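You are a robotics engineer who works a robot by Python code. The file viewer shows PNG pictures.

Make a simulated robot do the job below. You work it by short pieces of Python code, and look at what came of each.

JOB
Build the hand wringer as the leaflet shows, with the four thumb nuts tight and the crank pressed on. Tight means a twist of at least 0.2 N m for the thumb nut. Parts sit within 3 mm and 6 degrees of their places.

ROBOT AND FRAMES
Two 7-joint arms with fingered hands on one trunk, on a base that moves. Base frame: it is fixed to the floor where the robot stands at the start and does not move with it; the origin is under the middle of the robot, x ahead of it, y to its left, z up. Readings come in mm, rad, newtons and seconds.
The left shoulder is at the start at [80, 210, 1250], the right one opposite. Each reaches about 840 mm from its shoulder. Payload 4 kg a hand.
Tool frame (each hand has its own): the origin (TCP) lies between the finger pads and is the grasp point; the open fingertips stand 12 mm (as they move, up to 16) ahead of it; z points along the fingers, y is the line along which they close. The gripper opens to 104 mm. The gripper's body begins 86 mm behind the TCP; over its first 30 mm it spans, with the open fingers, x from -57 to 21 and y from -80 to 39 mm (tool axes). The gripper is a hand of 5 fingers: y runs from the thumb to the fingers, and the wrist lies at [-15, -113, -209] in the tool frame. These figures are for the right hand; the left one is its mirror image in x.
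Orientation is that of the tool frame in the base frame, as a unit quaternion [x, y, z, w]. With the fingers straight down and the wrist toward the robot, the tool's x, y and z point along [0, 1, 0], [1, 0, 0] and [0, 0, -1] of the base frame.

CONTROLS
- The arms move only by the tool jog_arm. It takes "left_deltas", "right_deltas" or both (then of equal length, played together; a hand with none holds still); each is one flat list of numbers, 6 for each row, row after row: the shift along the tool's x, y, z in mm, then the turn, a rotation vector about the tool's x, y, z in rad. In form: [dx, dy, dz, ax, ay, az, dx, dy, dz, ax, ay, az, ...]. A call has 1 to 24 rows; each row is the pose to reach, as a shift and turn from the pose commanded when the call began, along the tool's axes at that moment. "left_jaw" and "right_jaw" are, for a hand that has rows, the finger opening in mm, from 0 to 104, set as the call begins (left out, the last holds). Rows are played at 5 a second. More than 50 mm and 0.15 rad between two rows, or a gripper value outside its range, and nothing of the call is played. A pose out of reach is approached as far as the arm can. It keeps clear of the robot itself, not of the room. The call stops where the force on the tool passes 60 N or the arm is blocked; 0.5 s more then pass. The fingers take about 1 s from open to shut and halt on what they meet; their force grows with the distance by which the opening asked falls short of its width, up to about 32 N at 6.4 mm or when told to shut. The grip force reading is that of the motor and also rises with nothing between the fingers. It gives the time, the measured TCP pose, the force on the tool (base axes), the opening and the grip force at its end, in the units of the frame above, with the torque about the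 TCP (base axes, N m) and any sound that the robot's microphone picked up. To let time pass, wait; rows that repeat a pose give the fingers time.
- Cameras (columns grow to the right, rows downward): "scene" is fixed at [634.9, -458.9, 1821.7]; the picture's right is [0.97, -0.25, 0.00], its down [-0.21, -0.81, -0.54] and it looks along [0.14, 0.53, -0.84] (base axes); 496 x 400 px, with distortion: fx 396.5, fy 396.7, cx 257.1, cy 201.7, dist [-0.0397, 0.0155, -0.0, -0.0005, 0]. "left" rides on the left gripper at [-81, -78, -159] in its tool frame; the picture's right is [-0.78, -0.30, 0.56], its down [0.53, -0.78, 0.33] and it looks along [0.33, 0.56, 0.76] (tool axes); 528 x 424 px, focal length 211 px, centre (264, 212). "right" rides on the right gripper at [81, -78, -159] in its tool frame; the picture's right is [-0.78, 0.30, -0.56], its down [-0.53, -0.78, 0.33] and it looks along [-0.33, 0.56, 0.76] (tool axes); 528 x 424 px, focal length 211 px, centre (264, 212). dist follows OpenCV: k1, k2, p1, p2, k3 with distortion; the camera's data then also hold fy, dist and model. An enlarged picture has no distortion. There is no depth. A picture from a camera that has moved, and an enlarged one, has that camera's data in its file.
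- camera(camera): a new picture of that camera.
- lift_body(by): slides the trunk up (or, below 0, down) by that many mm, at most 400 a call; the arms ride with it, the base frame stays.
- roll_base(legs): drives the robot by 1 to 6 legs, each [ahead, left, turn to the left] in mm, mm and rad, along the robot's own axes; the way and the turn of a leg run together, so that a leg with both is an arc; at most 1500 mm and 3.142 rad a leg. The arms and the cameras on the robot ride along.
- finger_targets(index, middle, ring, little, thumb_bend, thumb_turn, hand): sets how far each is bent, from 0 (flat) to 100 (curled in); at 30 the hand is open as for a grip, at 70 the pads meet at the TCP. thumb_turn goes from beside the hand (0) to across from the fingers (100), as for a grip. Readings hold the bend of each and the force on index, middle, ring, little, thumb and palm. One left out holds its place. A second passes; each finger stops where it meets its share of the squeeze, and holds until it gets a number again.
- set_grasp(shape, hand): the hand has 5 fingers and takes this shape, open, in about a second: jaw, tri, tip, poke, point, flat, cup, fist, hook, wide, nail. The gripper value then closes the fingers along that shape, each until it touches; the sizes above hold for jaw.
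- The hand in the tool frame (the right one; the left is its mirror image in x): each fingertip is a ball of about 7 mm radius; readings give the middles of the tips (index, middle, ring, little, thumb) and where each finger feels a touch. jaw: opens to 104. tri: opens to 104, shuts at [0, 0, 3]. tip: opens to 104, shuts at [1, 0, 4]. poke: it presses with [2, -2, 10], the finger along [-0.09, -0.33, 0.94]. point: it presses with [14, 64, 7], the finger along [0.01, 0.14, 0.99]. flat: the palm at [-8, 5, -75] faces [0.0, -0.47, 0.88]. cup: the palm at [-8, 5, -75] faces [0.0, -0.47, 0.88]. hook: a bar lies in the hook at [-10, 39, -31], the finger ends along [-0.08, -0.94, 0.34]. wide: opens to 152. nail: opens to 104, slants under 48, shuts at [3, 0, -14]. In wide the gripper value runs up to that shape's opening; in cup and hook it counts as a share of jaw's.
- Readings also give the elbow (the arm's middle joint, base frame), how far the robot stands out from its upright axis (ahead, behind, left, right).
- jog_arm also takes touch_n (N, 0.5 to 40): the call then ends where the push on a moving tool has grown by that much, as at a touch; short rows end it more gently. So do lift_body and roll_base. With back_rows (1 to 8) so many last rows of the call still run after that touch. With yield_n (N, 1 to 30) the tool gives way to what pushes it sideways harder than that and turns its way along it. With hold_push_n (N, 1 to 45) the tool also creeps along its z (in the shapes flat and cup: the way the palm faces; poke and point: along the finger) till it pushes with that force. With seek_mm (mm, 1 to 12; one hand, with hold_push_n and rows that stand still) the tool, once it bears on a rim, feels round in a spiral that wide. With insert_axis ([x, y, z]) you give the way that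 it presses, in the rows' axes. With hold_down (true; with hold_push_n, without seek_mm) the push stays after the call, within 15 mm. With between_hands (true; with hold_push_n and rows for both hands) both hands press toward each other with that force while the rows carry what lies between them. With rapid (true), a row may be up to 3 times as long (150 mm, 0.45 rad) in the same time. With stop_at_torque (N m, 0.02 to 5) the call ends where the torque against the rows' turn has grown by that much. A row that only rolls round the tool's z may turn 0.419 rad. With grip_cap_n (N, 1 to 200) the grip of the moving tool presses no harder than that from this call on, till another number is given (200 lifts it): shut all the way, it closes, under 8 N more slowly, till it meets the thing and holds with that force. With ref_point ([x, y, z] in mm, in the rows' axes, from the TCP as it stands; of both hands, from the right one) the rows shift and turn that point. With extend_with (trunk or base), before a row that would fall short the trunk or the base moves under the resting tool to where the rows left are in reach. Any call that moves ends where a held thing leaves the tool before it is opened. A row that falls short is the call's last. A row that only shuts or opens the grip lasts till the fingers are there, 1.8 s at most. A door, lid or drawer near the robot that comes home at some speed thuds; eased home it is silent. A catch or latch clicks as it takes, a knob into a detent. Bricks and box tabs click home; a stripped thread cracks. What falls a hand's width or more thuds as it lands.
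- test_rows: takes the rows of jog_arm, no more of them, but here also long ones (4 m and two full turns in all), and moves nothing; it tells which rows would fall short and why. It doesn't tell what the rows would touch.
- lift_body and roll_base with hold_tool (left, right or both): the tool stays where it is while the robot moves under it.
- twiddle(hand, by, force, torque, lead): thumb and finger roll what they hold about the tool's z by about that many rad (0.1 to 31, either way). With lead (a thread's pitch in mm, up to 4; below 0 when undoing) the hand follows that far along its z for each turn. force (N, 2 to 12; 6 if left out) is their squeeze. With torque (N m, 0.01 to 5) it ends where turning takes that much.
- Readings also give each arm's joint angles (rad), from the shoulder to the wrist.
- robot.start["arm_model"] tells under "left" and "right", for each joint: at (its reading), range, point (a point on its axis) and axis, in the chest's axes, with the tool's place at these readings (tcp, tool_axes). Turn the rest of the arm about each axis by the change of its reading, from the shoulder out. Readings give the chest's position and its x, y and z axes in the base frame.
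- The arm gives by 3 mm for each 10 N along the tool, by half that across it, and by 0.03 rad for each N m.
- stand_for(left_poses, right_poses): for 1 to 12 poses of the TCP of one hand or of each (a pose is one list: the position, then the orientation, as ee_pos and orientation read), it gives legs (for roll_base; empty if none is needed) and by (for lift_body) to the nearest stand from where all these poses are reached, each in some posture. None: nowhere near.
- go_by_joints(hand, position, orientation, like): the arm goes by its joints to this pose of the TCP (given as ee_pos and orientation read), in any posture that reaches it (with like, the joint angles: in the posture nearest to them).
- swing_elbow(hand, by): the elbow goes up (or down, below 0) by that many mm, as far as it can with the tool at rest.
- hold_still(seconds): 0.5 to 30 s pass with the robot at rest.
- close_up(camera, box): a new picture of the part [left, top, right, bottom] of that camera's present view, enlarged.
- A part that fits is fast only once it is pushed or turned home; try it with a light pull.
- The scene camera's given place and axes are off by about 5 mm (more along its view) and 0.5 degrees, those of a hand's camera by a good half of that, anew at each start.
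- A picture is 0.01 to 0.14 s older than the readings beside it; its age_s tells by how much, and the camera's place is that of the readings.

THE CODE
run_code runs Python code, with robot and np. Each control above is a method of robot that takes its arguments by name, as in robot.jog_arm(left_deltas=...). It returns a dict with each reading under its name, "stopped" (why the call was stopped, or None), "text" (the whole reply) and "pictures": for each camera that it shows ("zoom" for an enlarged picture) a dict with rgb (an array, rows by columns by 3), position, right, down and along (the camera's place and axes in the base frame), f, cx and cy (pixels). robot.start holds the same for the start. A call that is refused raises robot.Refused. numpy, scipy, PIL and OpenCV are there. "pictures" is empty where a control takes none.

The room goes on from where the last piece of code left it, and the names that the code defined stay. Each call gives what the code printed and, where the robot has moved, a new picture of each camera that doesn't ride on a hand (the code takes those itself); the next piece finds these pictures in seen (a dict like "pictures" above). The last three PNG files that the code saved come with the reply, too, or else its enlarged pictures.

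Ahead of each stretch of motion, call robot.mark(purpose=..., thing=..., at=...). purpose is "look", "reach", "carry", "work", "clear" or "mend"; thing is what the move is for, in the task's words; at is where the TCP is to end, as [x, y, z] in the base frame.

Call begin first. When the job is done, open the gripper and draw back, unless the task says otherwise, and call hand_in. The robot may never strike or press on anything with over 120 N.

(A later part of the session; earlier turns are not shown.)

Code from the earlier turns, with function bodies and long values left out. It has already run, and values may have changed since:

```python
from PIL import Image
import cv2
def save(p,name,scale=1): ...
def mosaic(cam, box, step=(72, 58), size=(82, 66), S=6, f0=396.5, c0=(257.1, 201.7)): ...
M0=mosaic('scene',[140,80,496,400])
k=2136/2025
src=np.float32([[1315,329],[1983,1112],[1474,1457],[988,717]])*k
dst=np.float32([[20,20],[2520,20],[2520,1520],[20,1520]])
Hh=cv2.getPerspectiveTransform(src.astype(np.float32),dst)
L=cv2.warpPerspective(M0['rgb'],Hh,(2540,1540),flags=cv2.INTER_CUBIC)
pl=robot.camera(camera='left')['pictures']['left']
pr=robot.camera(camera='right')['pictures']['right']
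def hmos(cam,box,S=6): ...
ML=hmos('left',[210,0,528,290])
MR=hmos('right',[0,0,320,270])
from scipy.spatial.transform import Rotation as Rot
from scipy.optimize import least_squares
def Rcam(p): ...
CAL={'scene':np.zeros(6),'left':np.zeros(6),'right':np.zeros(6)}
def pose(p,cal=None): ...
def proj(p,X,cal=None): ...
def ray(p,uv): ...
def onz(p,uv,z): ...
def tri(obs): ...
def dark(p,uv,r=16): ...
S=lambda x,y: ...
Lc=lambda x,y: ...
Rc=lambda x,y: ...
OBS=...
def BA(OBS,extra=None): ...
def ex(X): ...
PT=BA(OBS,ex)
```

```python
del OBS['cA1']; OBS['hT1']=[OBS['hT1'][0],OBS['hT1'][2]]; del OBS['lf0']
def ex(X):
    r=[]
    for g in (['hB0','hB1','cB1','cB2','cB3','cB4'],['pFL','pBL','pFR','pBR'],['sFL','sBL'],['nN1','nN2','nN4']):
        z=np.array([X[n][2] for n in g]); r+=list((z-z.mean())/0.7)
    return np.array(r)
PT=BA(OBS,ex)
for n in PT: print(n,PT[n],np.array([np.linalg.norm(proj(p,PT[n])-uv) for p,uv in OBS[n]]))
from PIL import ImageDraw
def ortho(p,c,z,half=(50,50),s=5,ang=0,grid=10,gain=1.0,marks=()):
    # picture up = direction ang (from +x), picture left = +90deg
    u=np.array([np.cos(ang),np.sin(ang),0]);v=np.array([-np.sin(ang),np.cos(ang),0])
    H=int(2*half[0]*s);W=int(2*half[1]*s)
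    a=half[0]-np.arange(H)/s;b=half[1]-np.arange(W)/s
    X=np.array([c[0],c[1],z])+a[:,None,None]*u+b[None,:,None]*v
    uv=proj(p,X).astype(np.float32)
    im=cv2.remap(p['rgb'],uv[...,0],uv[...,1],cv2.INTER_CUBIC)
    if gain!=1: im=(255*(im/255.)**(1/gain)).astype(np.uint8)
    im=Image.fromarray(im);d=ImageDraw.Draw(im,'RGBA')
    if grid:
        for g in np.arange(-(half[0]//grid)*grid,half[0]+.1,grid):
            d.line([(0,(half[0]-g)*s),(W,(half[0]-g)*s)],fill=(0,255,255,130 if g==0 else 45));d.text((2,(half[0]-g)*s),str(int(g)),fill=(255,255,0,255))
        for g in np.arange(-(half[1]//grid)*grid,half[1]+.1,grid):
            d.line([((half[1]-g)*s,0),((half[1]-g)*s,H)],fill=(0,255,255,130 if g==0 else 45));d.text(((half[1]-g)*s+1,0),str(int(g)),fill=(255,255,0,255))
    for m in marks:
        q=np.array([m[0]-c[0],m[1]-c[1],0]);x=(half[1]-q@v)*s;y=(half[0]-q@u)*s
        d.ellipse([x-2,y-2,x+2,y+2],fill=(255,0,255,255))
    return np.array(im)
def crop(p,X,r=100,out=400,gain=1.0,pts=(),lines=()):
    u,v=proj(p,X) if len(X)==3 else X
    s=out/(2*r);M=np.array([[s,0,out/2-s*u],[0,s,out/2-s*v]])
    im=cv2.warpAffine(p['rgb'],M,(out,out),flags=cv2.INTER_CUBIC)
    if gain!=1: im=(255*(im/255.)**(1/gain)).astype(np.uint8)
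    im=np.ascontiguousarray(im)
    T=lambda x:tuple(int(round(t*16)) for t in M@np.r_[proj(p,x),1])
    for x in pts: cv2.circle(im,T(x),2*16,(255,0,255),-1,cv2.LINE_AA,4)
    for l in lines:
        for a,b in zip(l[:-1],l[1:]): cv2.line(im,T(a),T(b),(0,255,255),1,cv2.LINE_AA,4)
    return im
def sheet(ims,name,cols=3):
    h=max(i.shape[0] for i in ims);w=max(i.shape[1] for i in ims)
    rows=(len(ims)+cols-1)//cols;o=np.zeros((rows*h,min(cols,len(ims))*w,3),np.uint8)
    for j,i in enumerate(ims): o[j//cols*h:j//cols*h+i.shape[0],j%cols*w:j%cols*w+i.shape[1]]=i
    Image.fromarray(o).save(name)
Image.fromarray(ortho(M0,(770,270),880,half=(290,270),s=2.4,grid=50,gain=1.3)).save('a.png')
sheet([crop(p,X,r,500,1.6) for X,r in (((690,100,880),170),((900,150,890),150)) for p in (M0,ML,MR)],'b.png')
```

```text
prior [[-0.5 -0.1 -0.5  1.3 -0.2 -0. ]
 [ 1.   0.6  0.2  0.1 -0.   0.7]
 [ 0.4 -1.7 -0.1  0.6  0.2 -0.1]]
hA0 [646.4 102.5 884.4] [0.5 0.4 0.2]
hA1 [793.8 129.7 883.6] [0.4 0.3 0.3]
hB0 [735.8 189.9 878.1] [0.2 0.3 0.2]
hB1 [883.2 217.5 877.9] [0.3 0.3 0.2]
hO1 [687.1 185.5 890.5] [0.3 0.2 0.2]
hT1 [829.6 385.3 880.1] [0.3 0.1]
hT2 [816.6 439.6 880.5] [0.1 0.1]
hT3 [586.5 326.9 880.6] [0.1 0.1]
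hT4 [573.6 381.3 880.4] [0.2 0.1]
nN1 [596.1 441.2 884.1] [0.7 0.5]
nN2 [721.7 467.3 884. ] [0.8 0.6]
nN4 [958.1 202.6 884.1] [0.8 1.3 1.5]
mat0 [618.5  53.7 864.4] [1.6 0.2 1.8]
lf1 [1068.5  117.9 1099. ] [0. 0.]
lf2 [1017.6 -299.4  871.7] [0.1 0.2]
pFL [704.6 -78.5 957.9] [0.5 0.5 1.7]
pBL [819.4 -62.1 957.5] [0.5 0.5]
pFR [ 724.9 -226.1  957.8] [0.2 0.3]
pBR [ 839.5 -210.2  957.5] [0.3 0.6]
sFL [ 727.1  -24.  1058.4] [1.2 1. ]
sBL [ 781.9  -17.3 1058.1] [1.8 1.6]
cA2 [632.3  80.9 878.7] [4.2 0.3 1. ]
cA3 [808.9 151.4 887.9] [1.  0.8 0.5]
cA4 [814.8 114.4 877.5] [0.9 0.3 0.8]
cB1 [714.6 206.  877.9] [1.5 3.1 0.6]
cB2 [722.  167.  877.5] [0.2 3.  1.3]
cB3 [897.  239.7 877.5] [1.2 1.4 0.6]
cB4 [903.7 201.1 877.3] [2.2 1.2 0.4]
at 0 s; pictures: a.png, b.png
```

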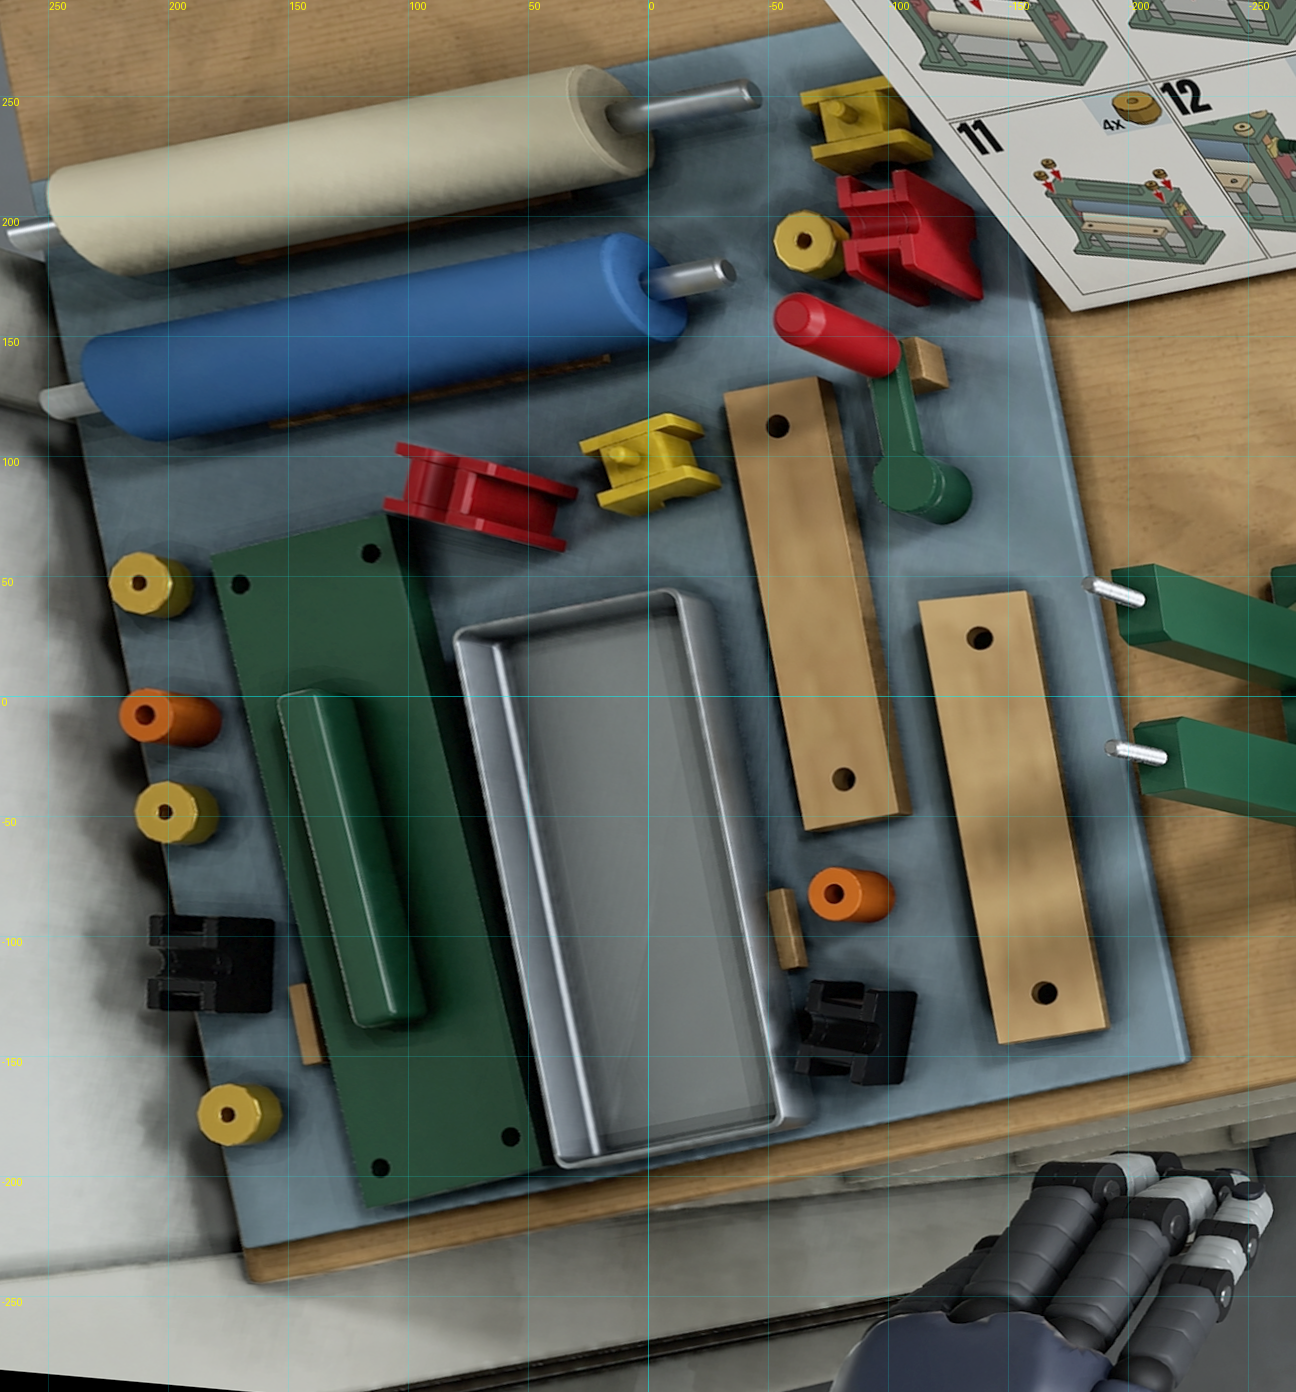

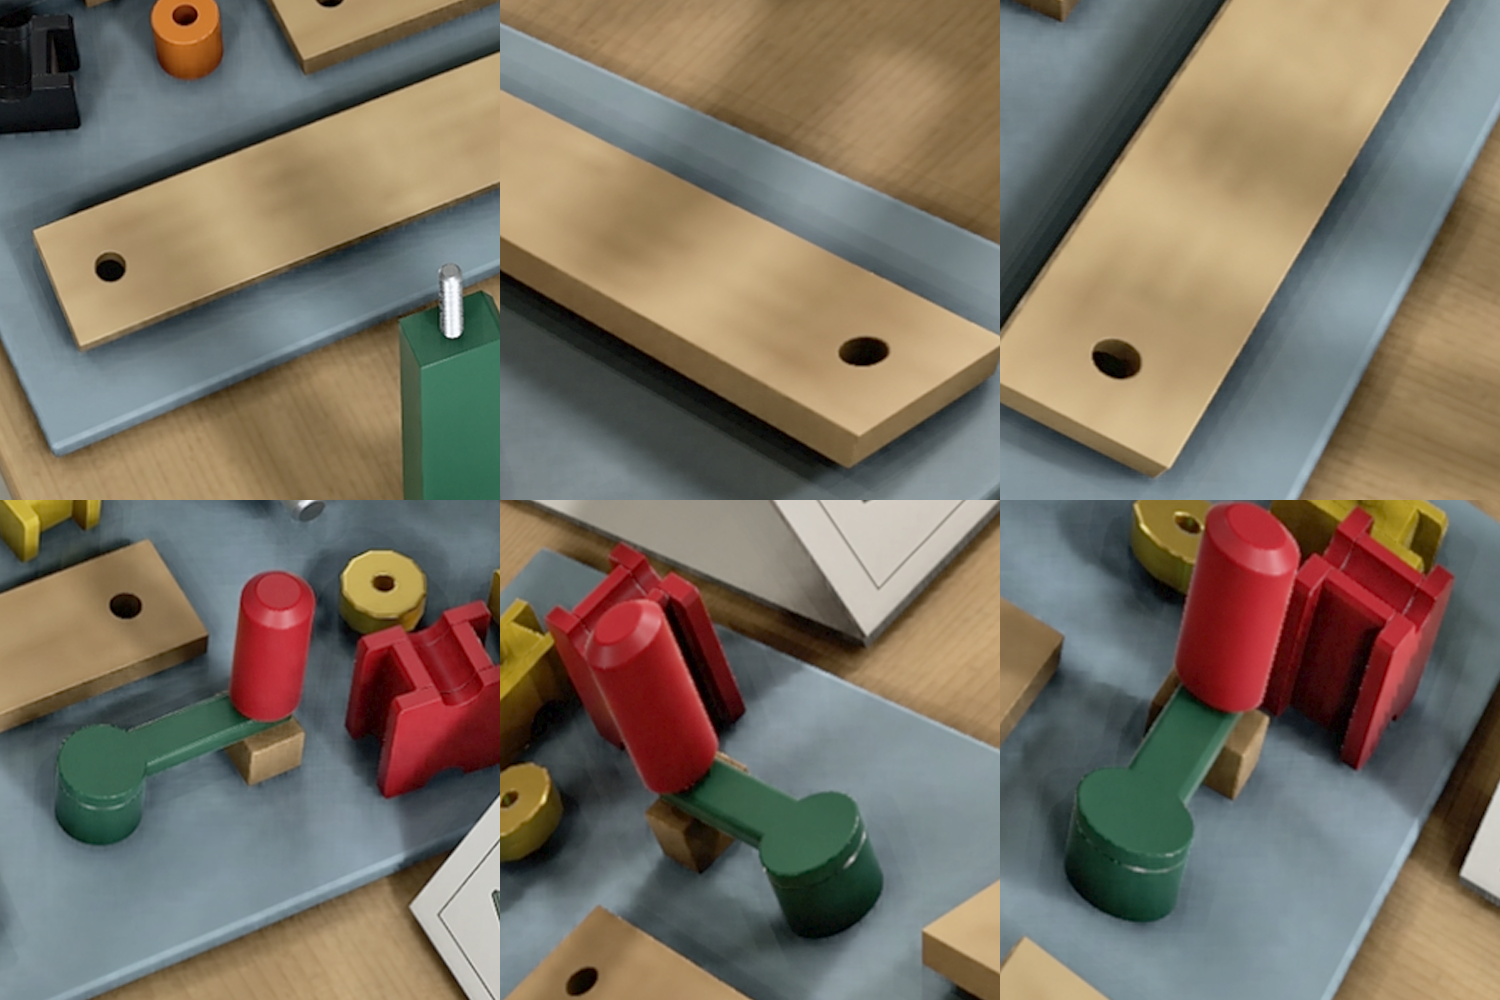

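```python
def snap(cam,box=None):
    if box is None:
        p=robot.camera(camera=cam)['pictures'][cam]
    else:
        p=robot.close_up(camera=cam,box=[int(b) for b in box])['pictures']['zoom']
    p['cam']=cam; return p
w1=snap('scene',[60,0,300,190]); w2=snap('left',[100,110,400,350]); 
w3=snap('scene',[100,190,210,280]); w4=snap('scene',[55,30,165,120])
sheet([cv2.resize(w['rgb'],None,fx=1.6,fy=1.6,interpolation=cv2.INTER_CUBIC) for w in (w1,w2,w3,w4)],'a.png',2)
print([w['rgb'].shape for w in (w1,w2,w3,w4)])
```

```text
[(394, 496, 3), (424, 528, 3), (394, 496, 3), (394, 496, 3)]
at 0 s; pictures: a.png
```

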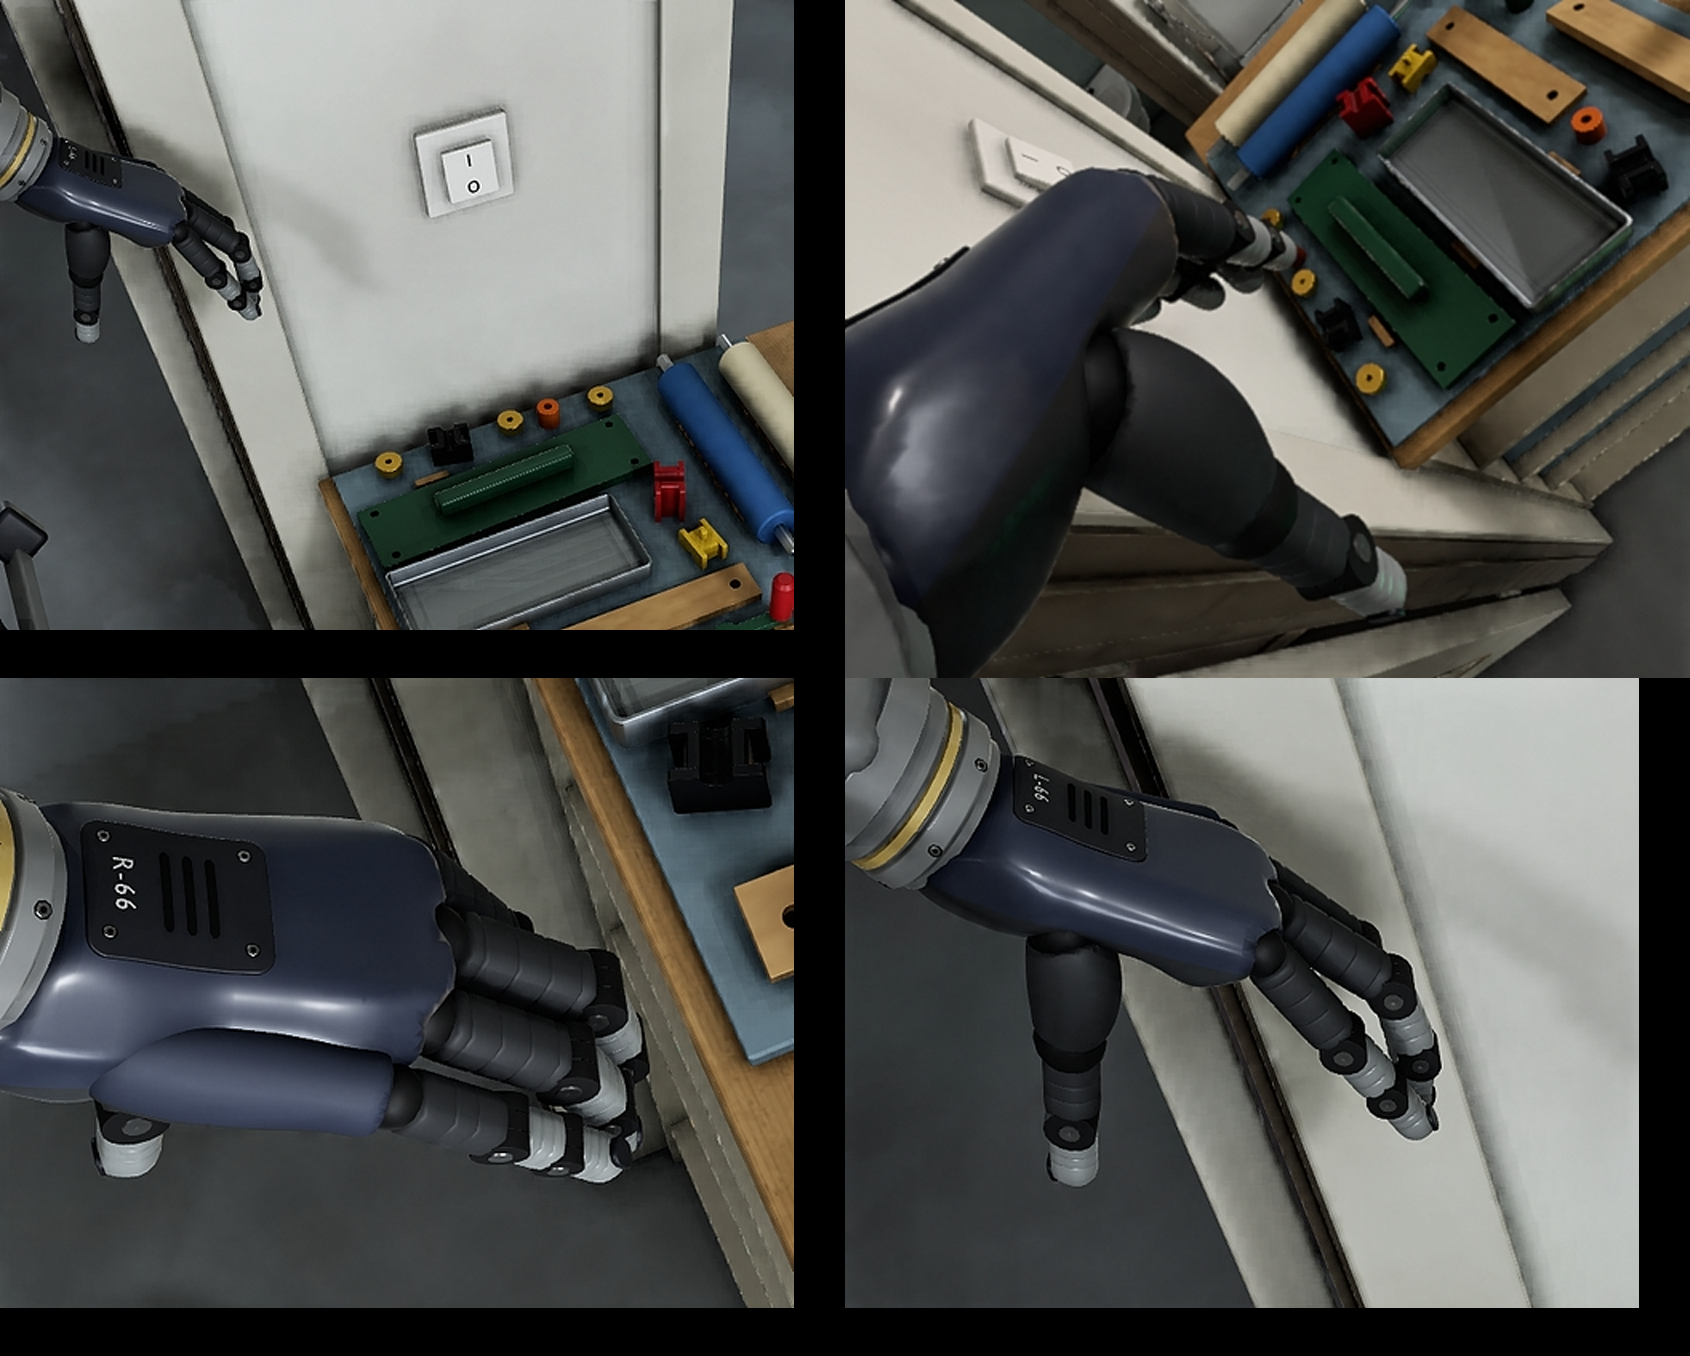

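```python
TA=np.radians(10.5)
def ab(X): 
    X=np.asarray(X);return np.stack([X[...,0]*np.cos(TA)+X[...,1]*np.sin(TA),-X[...,0]*np.sin(TA)+X[...,1]*np.cos(TA),X[...,2]],-1)
def T3(*obs,name=''):
    X=tri(obs); print(name,X,'ab',ab(X),'res',np.array([np.linalg.norm(proj(p,X)-uv) for p,uv in obs])); return X
T3((w1,np.array([506,111])/1.6),(w2,np.array([125,121])/1.6),name='sw far')
T3((w1,np.array([416,130])/1.6),(w2,np.array([136,190])/1.6),name='sw near')
T3((w1,np.array([468,161])/1.6),(w2,np.array([185,158])/1.6),name='sw I')
T3(S(86,366),Lc(535,1655),name='table FL')
T3(S(937,78),Lc(66,943),name='table BL')
T3(S(106,357),Lc(512,1608),name='mat FL')
for n,uv in (('tab BR',(1884,1265)),('front',(720,1815)),('right',(870,1815)),('front2',(300,900))): X=onz(*S(*uv),863);print(n,X,ab(X))
T3(S(1348,260),Rc(1405,-10),name='leaf top')
T3(S(973,717),Lc(800,505),Rc(1108,680),name='leaf BL')
T3(S(1478,1484),Rc(1770,1070),name='leaf BR')
# door-frame edge on the floor
for uv in ((1612-845,543),(1572-845,603)): X=onz(w2,np.array(uv)/1.6,0);print('floor',X,ab(X))
# wringer frame
pc=np.mean([PT[n] for n in ('pFL','pBL','pFR','pBR')],0)
d=(PT['pFL']-PT['pFR'])+(PT['pBL']-PT['pBR']); WA=np.arctan2(-d[0],d[1]);print(pc,np.degrees(WA))
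WC=pc[:2].copy()
def W(u,v,z): return np.array([WC[0]+u*np.cos(WA)-v*np.sin(WA),WC[1]+u*np.sin(WA)+v*np.cos(WA),z])
def uvz(X):
    d=np.asarray(X)[:2]-WC;return np.array([d[0]*np.cos(WA)+d[1]*np.sin(WA),-d[0]*np.sin(WA)+d[1]*np.cos(WA),X[2]])
for n in ('sFL','sBL','pFL','pBR'): print(n,uvz(PT[n]))
for n,uv in (('sFR',(900,1418)),('sBR',(1050,1355))): print(n,uvz(onz(*S(*uv),1058.3)))
sheet([crop(M0,W(0,125,980),220,700,1.6),crop(M0,W(0,-125,960),220,700,1.6),crop(ML,W(0,125,920),300,700,1.8),crop(MR,W(0,125,980),300,700,1.6)],'a.png',2)
```

```text
sw far [ 755.7  512.9 1188.9] ab [ 836.5  366.6 1188.9] res [0.6 0.8]
sw near [ 679.7  501.9 1189.5] ab [ 759.8  369.6 1189.5] res [0.7 1. ]
sw I [ 717.   490.4 1163.4] ab [ 794.4  351.5 1163.4] res [0.2 0.3]
table FL [523.6 453.4 859.1] ab [597.5 350.4 859.1] res [5.2 7.5]
table BL [1068.1  563.6  859.7] ab [1152.9  359.6  859.7] res [0.8 0.7]
mat FL [538.2 448.8 870.4] ab [611.  343.2 870.4] res [0.8 1.1]
tab BR [1230.9 -266.7  863. ] [1161.7 -486.6  863. ]
front [ 681.  -350.2  863. ] [ 605.8 -468.5  863. ]
right [ 736.9 -364.5  863. ] [ 658.1 -492.7  863. ]
front2 [588.4  84.  863. ] [593.9 -24.6 863. ]
leaf top [1088.4  135.6 1112.1] ab [1094.9  -65.  1112.1] res [10.6 15.9]
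leaf BL [935.5 101.7 865. ] ab [938.4 -70.5 865. ] res [0.7 0.4 1.1]
leaf BR [1016.9 -308.9  865.3] ab [ 943.5 -489.1  865.3] res [0.2 0.2]
floor [466.1 456.8   0. ] [541.6 364.2   0. ]
floor [401.2 576.6   0. ] [499.6 493.8   0. ]
[ 772.1 -144.2  957.7] 7.784736422543884
sFL [ -28.3  125.2 1058.4]
sBL [  26.9  124.4 1058.1]
pFL [-58.   74.2 957.9]
pBR [ 57.9 -74.5 957.5]
sFR [ -28.1 -124.4 1058.3]
sBR [  28.4 -124.5 1058.3]
at 0 s; pictures: a.png
```

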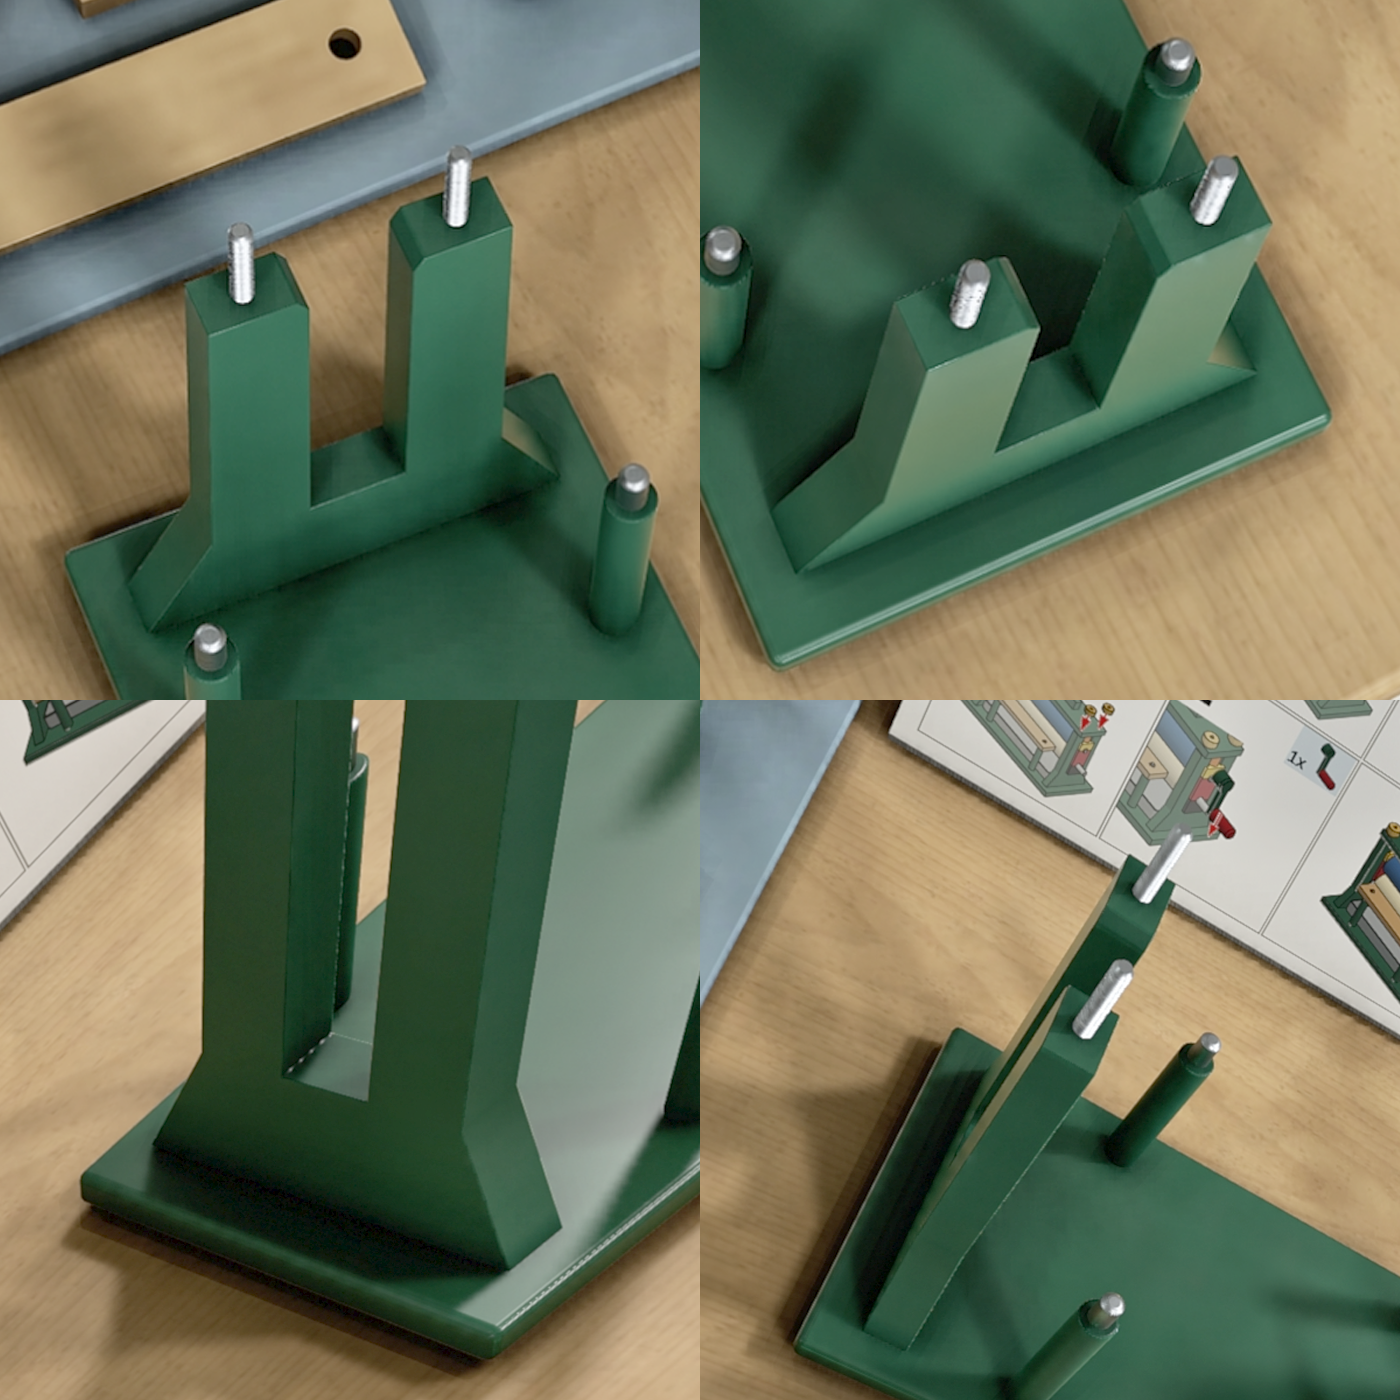

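```python
TA=np.radians(11.5)
def unc(p,X,r,out):
    c=proj(p,X) if len(X)==3 else np.array(X,float)
    return lambda x,y:(p,c+(np.array([x%out,y%out])-out/2)*2*r/out)
c1=unc(M0,W(0,125,980),220,700);c2=unc(M0,W(0,-125,960),220,700);c3=unc(ML,W(0,125,920),300,700);c4=unc(MR,W(0,125,980),300,700)
FO=[(c1(211,335),'-o',1,-1,'zt'),(c1(187,282),'-o',1,1,'zt'),(c1(513,226),'o',1,-1,'zt'),(c1(489,177),'o',1,1,'zt'),
(c1(311,507),'-s',1,-1,'zs'),(c1(405,471),'s',1,-1,'zs'),(c1(383,426),'s',1,1,'zs'),(c1(152,630),'-f',1,-1,'zp'),(c1(560,477),'f',1,-1,'zp'),
(c2(924,369),'-o',-1,-1,'zt'),(c2(897,302),'-o',-1,1,'zt'),(c2(1271,222),'o',-1,-1,'zt'),(c2(1239,157),'o',-1,1,'zt'),
(c2(996,453),'-s',-1,-1,'zs'),(c2(1100,407),'s',-1,-1,'zs'),(c2(1072,349),'s',-1,1,'zs'),(c2(800,572),'-f',-1,-1,'zp'),(c2(1257,371),'f',-1,-1,'zp'),
(c3(282,1075),'s',1,1,'zs'),(c3(369,1100),'-s',1,1,'zs'),(c3(332,1035),'s',1,-1,'zs'),(c3(506,1268),'-f',1,1,'zp'),(c3(562,1226),'-f',1,-1,'zp'),(c3(154,1145),'f',1,1,'zp'),
(c4(1041,1048),'-o',1,1,'zt'),(c4(1090,1073),'-o',1,-1,'zt'),(c4(866,1330),'-f',1,1,'zp'),(c4(907,1350),'-f',1,-1,'zp')]
nm=['o','s','f','t','V','zt','zs','zp','du','dv']
def ff(x):
    e=dict(zip(nm,x));return np.concatenate([proj(p,W(eval(u,{},e)+e['du'],sg*e['V']+sd*e['t']/2+e['dv'],e[z]))-uv for (p,uv),u,sg,sd,z in FO])
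s=least_squares(ff,[40,15,55,20,125,1034,915,876,0,0]);print(dict(zip(nm,np.round(s.x,1))),np.abs(s.fun).max(),s.fun.std())
# post shoulder heights
for (p,uv),(u,v) in ((c1(632,500),(58,75)),(c4(1101,1320),(-58,75)),(Lc(1735,157),(-58,75))):
    zz=np.arange(930,960,.1);print(zz[np.argmin([np.linalg.norm(proj(p,W(u,v,z))-uv) for z in zz])])
print(uvz(onz(*c2(777,660),876)),uvz(onz(*c2(1331,415),876)),uvz(onz(*c1(66,552),876)))
parts={'K1':(630,192,885),'K2':(657,445,885),'R1':(852,332,895),'R2':(957,155,895),'Y1':(862,258,882),'Y2':(1005,170,882)}
sheet([crop(p,parts[n],r,380,1.9 if n[0]=='K' else 1.4) for n in ('K1','K2','R1','Y1') for p,r in ((M0,70),(ML,90),(MR,125))],'a.png',3)
```

```text
{'o': np.float64(39.8), 's': np.float64(13.6), 'f': np.float64(61.1), 't': np.float64(14.8), 'V': np.float64(124.9), 'zt': np.float64(1028.4), 'zs': np.float64(914.7), 'zp': np.float64(875.3), 'du': np.float64(0.2), 'dv': np.float64(-0.0)} 3.091223185134936 1.2966405287102407
944.5000000000033
946.7000000000038
946.3000000000037
[ -73.  -148.5  876. ] [  74.  -148.2  876. ] [-74.  147.9 876. ]
at 0 s; pictures: a.png
```

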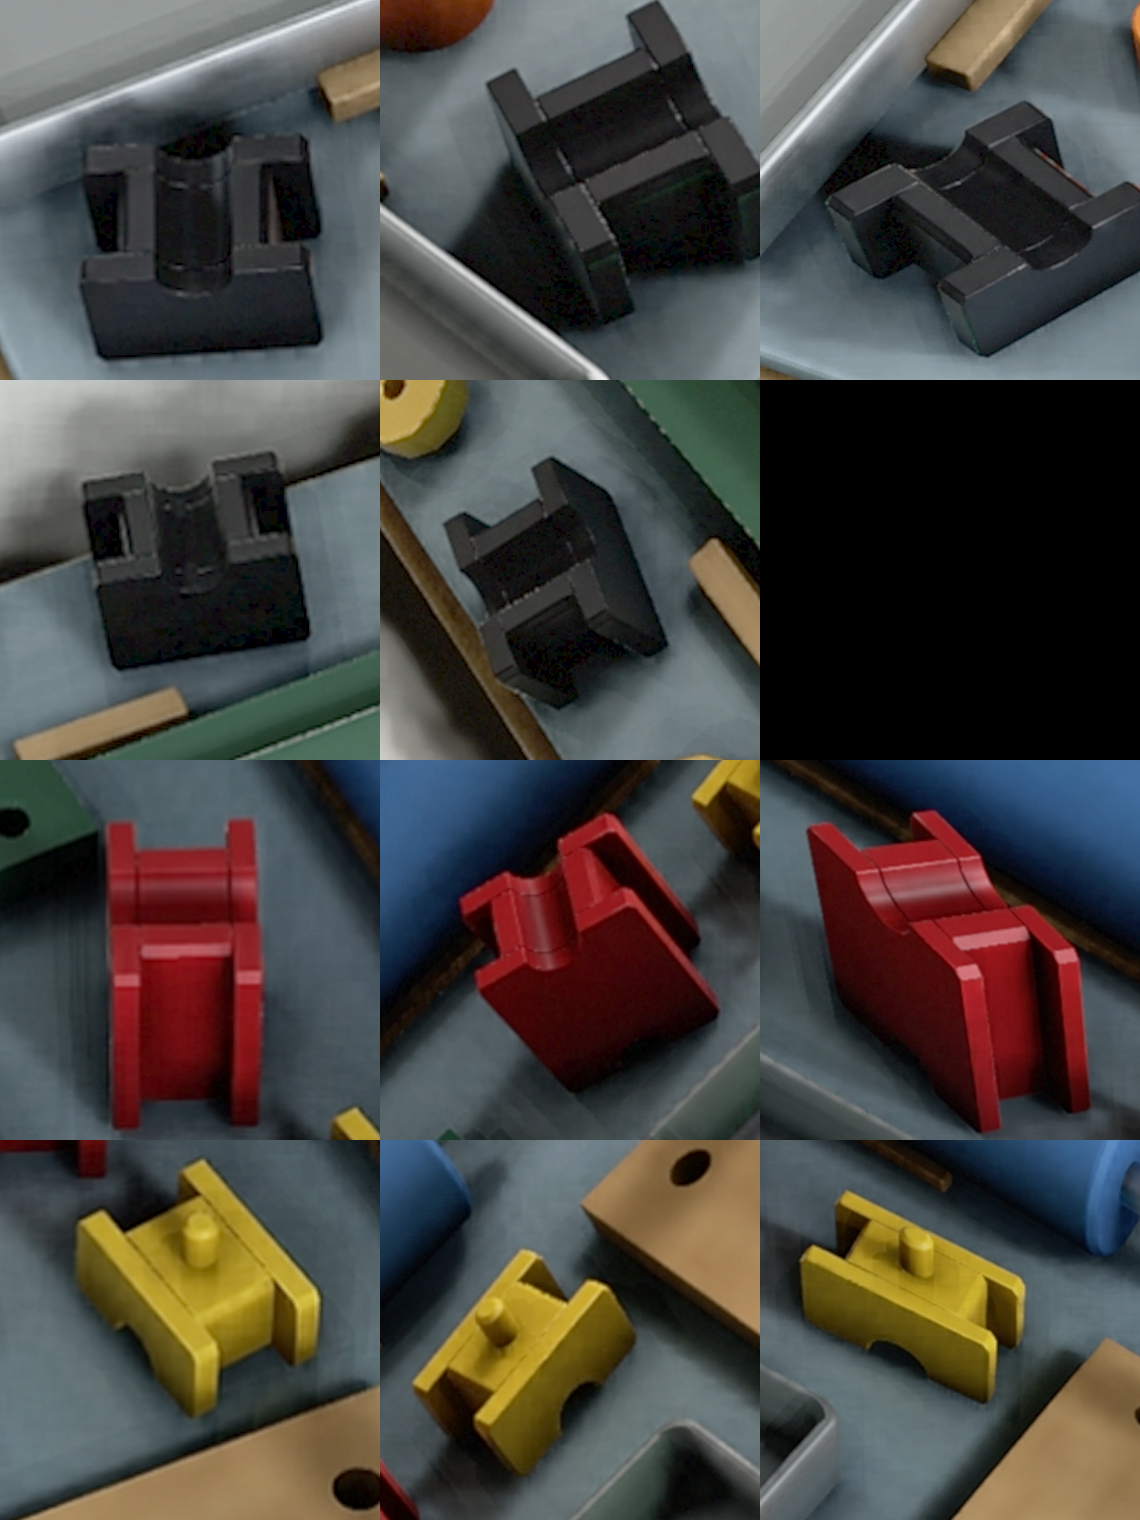

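```python
from scipy.ndimage import map_coordinates, gaussian_filter1d
def box(c,h): return ('b',np.array(c,float),np.array(h,float))
def cyl(c,r,hl,ax=2): return ('c',np.array(c,float),r,hl,ax)
def hidden(prims,P,C,eps=.35):
    D=C-P;hid=np.zeros(len(P),bool)
    for pr in prims:
        if pr[0]=='b':
            h=pr[2]-eps;Dn=np.where(np.abs(D)<1e-9,1e-9,D)
            t1=(pr[1]-h-P)/Dn;t2=(pr[1]+h-P)/Dn
            lo=np.minimum(t1,t2).max(1);hi=np.maximum(t1,t2).min(1)
        else:
            _,c,r,hl,ax=pr;o=[i for i in range(3) if i!=ax];q=P-c
            a=(D[:,o]**2).sum(1);b=(q[:,o]*D[:,o]).sum(1);cc=(q[:,o]**2).sum(1)-(r-eps)**2
            di=b*b-a*cc;sq=np.sqrt(np.maximum(di,0));lo=np.where(di>0,(-b-sq)/a,1e9);hi=np.where(di>0,(-b+sq)/a,-1e9)
            dn=np.where(np.abs(D[:,ax])<1e-9,1e-9,D[:,ax]);t1=(-(hl-eps)-q[:,ax])/dn;t2=((hl-eps)-q[:,ax])/dn
            lo=np.maximum(lo,np.minimum(t1,t2));hi=np.minimum(hi,np.maximum(t1,t2))
        hid|=(hi>np.maximum(lo,0))&(lo<1)
    return hid
def samples(prims,C,ns):
    P=[];T=[];j=0
    for pr in prims:
        if pr[0]=='b':
            _,c,h=pr
            for ax in range(3):
                o=[i for i in range(3) if i!=ax]
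                if len(ns)<=j: ns.append(int(np.clip(h[ax]*1.0,2,30)))
                n=ns[j];j+=1
                tt=((np.arange(n)+.5)/n*2-1)*max(h[ax]-1,.2)
                for s1 in(-1,1):
                    for s2 in(-1,1):
                        p=np.tile(c,(n,1));p[:,ax]+=tt;p[:,o[0]]+=s1*h[o[0]];p[:,o[1]]+=s2*h[o[1]]
                        P.append(p);T.append(np.tile(np.eye(3)[ax],(n,1)))
        else:
            _,c,r,hl,ax=pr;o=[i for i in range(3) if i!=ax];e0,e1,ea=np.eye(3)[o[0]],np.eye(3)[o[1]],np.eye(3)[ax]
            if len(ns)<=j: ns+= [int(np.clip(r*3,12,40)),int(np.clip(hl,2,40))]
            n,m=ns[j],ns[j+1];j+=2
            th=np.arange(n)/n*2*np.pi
            for s1 in(-1,1):
                P.append(c+s1*hl*ea+r*(np.outer(np.cos(th),e0)+np.outer(np.sin(th),e1)));T.append(np.outer(-np.sin(th),e0)+np.outer(np.cos(th),e1))
            q=(C-c)[o];d=np.linalg.norm(q);a0=np.arctan2(q[1],q[0]);da=np.arccos(min(r/d,1))
            tt=((np.arange(m)+.5)/m*2-1)*max(hl-1,.1)
            for s1 in(-1,1):
                P.append(c+r*(np.cos(a0+s1*da)*e0+np.sin(a0+s1*da)*e1)+np.outer(tt,ea));T.append(np.tile(ea,(m,1)))
    return np.vstack(P),np.vstack(T)
def prep(p):
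    if 'g' not in p:
        p['g']=cv2.GaussianBlur((255*(p['rgb']/255.)**0.6).astype(np.float32),(0,0),0.8)
    return p['g']
def fit(model,x0,views,free=None,ranges=(4,2.5,1.5,1,1),prior=None,keep=None,verbose=True):
    # model(x)->(prims,R,t); ranges in mm
    x=np.array(x0,float);free=list(range(len(x))) if free is None else list(free);ns=[]
    for rg in ranges:
        prims,R,t=model(x);data=[]
        for p in views:
            C=(pose(p)[0]-t)@R;P,T=samples(prims,C,ns);ok=~hidden(prims,P,C)
            if keep is not None: ok&=keep(P,p)
            Xw=P@R.T+t;uv=proj(p,Xw);tg=proj(p,Xw+.1*T@R.T)-uv;tg/=np.linalg.norm(tg,axis=1,keepdims=True)+1e-12;nr=np.c_[-tg[:,1],tg[:,0]]
            sc=p['f']/np.linalg.norm(pose(p)[0]-Xw.mean(0));rp=max(rg*sc,2.5)
            H,Wd=p['rgb'].shape[:2];ok&=(uv[:,0]>rp)&(uv[:,0]<Wd-rp)&(uv[:,1]>rp)&(uv[:,1]<H-rp)
            idx=np.nonzero(ok)[0]
            if len(idx)==0: continue
            ss=np.arange(-rp-1,rp+1.01,.5);g=prep(p);prof=0
            for o in(-1.5,0,1.5):
                q=(uv[idx,None]+ss[None,:,None]*nr[idx,None]+o*tg[idx,None]).astype(np.float32)
                prof=prof+cv2.remap(g,q[...,0],q[...,1],cv2.INTER_LINEAR)/3
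            gr=np.linalg.norm(prof[:,2:]-prof[:,:-2],axis=2);s2=ss[1:-1]
            b=(gr*np.exp(-.5*(s2/rp)**2)).argmax(1);ar=np.arange(len(b));good=(b>0)&(b<len(s2)-1);b=np.clip(b,1,len(s2)-2)
            for _ in range(2):
                b=np.clip(b+(gr[ar,b+1]>gr[ar,b]).astype(int)-(gr[ar,b-1]>gr[ar,b]).astype(int),1,len(s2)-2)
            y0,y1,y2=gr[ar,b-1],gr[ar,b],gr[ar,b+1];off=np.clip(.5*(y0-y2)/np.minimum(y0-2*y1+y2,-1e-6),-1,1)*.5
            w=np.clip(y1/15,0,1)*good*(y1>2.5)
            data.append((p,idx,uv[idx]+(s2[b]+off)[:,None]*nr[idx],nr[idx],w,sc))
        def f(v):
            y=x.copy();y[free]=v;prims,R,t=model(y);res=[]
            for p,idx,q,nr,w,sc in data:
                P,_=samples(prims,(pose(p)[0]-t)@R,ns);res.append(w*((proj(p,P[idx]@R.T+t)-q)*nr).sum(1)/sc)
            if prior is not None: res.append(np.array([(y[i]-x0[i])/s for i,s in prior.items()]))
            return np.concatenate(res)
        s=least_squares(f,x[free],loss='cauchy',f_scale=max(.25,rg/4),max_nfev=12,x_scale='jac');x[free]=s.x
    if verbose: print('fit',np.round(x,2).tolist(),'med %.2f'%np.median(np.abs(s.fun[s.fun!=0])))
    return x
def overlay(model,x,p,out=380,margin=1.25,gain=1.4,center=None,rmm=None):
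    prims,R,t=model(x);C=(pose(p)[0]-t)@R;P,T=samples(prims,C,[]);Xw=P@R.T+t;uv=proj(p,Xw);vis=~hidden(prims,P,C)
    if center is None: c=(uv.max(0)+uv.min(0))/2;r=(uv.max(0)-uv.min(0)).max()/2*margin
    else: c=proj(p,center);r=rmm*p['f']/np.linalg.norm(pose(p)[0]-center)
    im=crop(p,c,r,out,gain)
    for q in (uv[vis]-c)*out/(2*r)+out/2:
        if abs(q).max()<3000: cv2.circle(im,(int(q[0]*16),int(q[1]*16)),16,(0,255,255),-1,cv2.LINE_AA,4)
    return im
def Rz(deg): return Rot.from_euler('z',deg,degrees=True).as_matrix()
def Rxyz(rx,ry,rz): return Rot.from_euler('xyz',[rx,ry,rz],degrees=True).as_matrix()
def blk(x,peg=False):
    # x,y,z(bottom),yaw (of the wide axis), width, thick, height, flange, core width, rx, ry
    X,Y,Z,yaw,w,t,h,fl,cw=x[:9];rx,ry=(x[9],x[10]) if len(x)>9 else (0,0)
    pr=[box((0,s*(t-fl)/2,h/2),(w/2,fl/2,h/2)) for s in(-1,1)]+[box((0,0,h/2),(cw/2,t/2-fl,h/2))]
    if peg: pr.append(cyl((0,0,h+5),3,5))
    return pr,Rxyz(rx,ry,yaw),np.array([X,Y,Z])
yblk=lambda x:blk(x,True)
kp=lambda P,p:np.abs(P[:,0])>7.5
ims=[]
def cr(n,p): return unc(p,parts[n],{id(M0):70,id(ML):90,id(MR):125}[id(p)],380)
a=T3(cr('K1',M0)(88,146),cr('K1',ML)(570,258),cr('K1',MR)(826,205),name='K1 a')
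a=T3(cr('K1',M0)(304,136),cr('K1',ML)(486,88),cr('K1',MR)(1030,101),name='K1 b')
a=T3(cr('K1',M0)(311,262),cr('K1',ML)(684,2),name='K1 c')
a=T3(cr('K2',M0)(83,482),cr('K2',ML)(490,672),name='K2 a');a=T3(cr('K2',M0)(275,452),cr('K2',ML)(444,527),name='K2 b');a=T3(cr('K2',M0)(296,553),cr('K2',ML)(552,457),name='K2 c');a=T3(cr('K2',M0)(118,668),cr('K2',ML)(668,645),name='K2 d')
a=T3(cr('R1',M0)(108,824),cr('R1',ML)(478,985),cr('R1',MR)(808,829),name='R1 a');a=T3(cr('R1',M0)(113,980),cr('R1',ML)(633,893),cr('R1',MR)(957,972),name='R1 b');a=T3(cr('R1',M0)(260,975),cr('R1',ML)(586,815),cr('R1',MR)(1076,953),name='R1 c');a=T3(cr('R1',M0)(113,1128),cr('R1',ML)(718,1010),cr('R1',MR)(980,1131),name='R1 d')
a=T3(cr('Y1',M0)(199,1222),cr('Y1',ML)(488,1306),cr('Y1',MR)(912,1234),name='Y1 peg');a=T3(cr('Y1',M0)(80,1222),cr('Y1',ML)(490,1412),cr('Y1',MR)(803,1258),name='Y1 a');a=T3(cr('Y1',M0)(190,1350),cr('Y1',ML)(608,1290),cr('Y1',MR)(988,1340),name='Y1 b')
sheet([crop(p,parts[n],r,380,1.4) for n in ('R2','Y2') for p,r in ((M0,70),(ML,90),(MR,125))],'a.png',3)
```

```text
K1 a [614.  199.8 892.5] ab [641.5  73.4 892.5] res [1.2 3.7 5.9]
K1 b [651.3 192.6 892.7] ab [676.7  58.9 892.7] res [0.5 1.4 2. ]
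K1 c [645.6 163.9 894.1] ab [665.4  31.9 894.1] res [5.5 8. ]
K2 a [640.6 464.7 895. ] ab [720.4 327.6 895. ] res [1.4 1.7]
K2 b [678.2 464.7 892.4] ab [757.2 320.1 892.4] res [0.4 0.5]
K2 c [677.4 436.4 892.8] ab [750.8 292.6 892.8] res [0.6 0.7]
K2 d [639.2 437.8 869. ] ab [713.7 301.6 869. ] res [0.3 0.3]
R1 a [840.5 350.4 913.6] ab [893.5 175.8 913.6] res [0.1 1.4 2.2]
R1 b [831.3 311.8 915. ] ab [876.8 139.8 915. ] res [0.8 1.4 2.8]
R1 c [860.7 309.8 912.1] ab [905.2 132.  912.1] res [3.7 6.6 6.1]
R1 d [832.1 313.3 870.5] ab [877.9 141.1 870.5] res [0.5 0.7 0.4]
Y1 peg [866.1 269.6 898.7] ab [902.5  91.5 898.7] res [0.6 0.8 1.9]
Y1 a [846.6 281.8 890.6] ab [885.8 107.3 890.6] res [1.  2.4 3.8]
Y1 b [858.9 247.3 889.3] ab [890.9  71.1 889.3] res [1.1 3.3 3.3]
at 0 s; pictures: a.png
```

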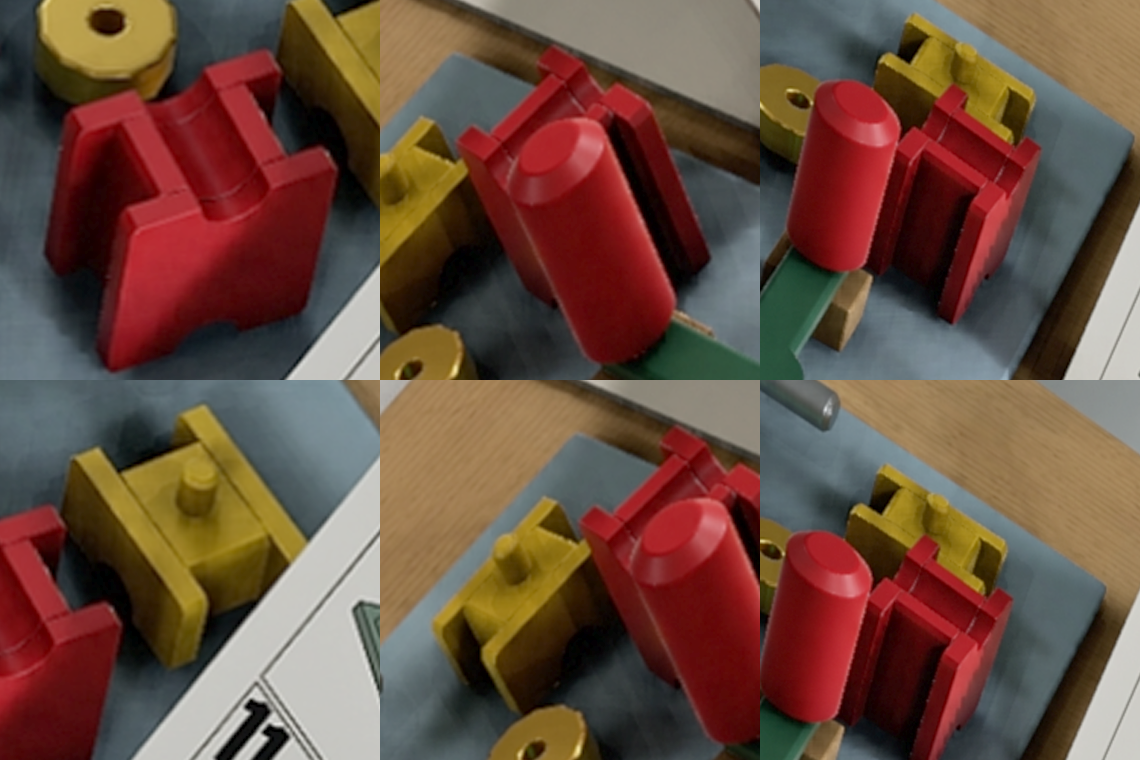

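```python
a=T3(cr('R2',M0)(128,212),cr('R2',MR)(985,205),name='R2 a');b=T3(cr('R2',M0)(330,155),cr('R2',MR)(1040,145),name='R2 b');c=T3(cr('R2',M0)(70,112),cr('R2',ML)(462,142),name='R2 c')
pg=T3(cr('Y2',M0)(200,470),cr('Y2',ML)(508,545),cr('Y2',MR)(938,503),name='Y2 peg')
r2c=(b+c)/2;r2y=np.degrees(np.arctan2(*(b-a)[1::-1]))
PP={}
V3=[M0,ML,MR]
PP['K1']=fit(blk,[630,182.5,869.5,-11,40,28,23,5,26],V3,keep=kp)
PP['K2']=fit(blk,[659,451,869.5,-1,40,28,23,5,26],V3[:2],keep=kp)
PP['R1']=fit(blk,[849,327.5,869.5,77,40,28,45,5,26],V3,keep=kp)
PP['R2']=fit(blk,[r2c[0],r2c[1],869.5,r2y,40,28,45,5,26],V3,keep=kp,free=[0,1,3])
PP['Y1']=fit(yblk,[866,269.5,869.5,109,40,28,20,5,26],V3)
PP['Y2']=fit(yblk,[pg[0],pg[1],869.5,100,40,28,20,5,26],V3,free=[0,1,3])
sheet([overlay(yblk if n[0]=='Y' else blk,PP[n],p,260) for p in V3 for n in PP],'a.png',6)
```

```text
R2 a [937.2 138.2 917. ] ab [946.  -51.4 917. ] res [0.7 0.9]
R2 b [975.8 142.  914.8] ab [984.5 -55.4 914.8] res [1.7 2.2]
R2 c [939.3 166.6 925.7] ab [953.6 -24.  925.7] res [22.6 23.5]
Y2 peg [1007.8  179.8  897.3] ab [1023.4  -24.8  897.3] res [1.6 1.2 0.5]
fit [629.79, 182.15, 868.9, -9.9, 39.42, 27.67, 25.31, 5.14, 22.38] med 0.22
fit [658.4, 450.68, 868.74, -1.87, 39.71, 27.67, 25.16, 5.01, 22.64] med 0.14
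fit [849.86, 329.35, 868.99, 77.54, 39.31, 27.82, 44.69, 5.04, 23.77] med 0.19
fit [956.7, 153.23, 869.5, 5.69, 40.0, 28.0, 45.0, 5.0, 26.0] med 0.39
fit [866.73, 269.9, 868.79, 108.41, 39.68, 28.11, 19.27, 5.05, 24.96] med 0.23
fit [1007.49, 179.69, 869.5, 102.4, 40.0, 28.0, 20.0, 5.0, 26.0] med 0.53
at 0 s; pictures: a.png
```

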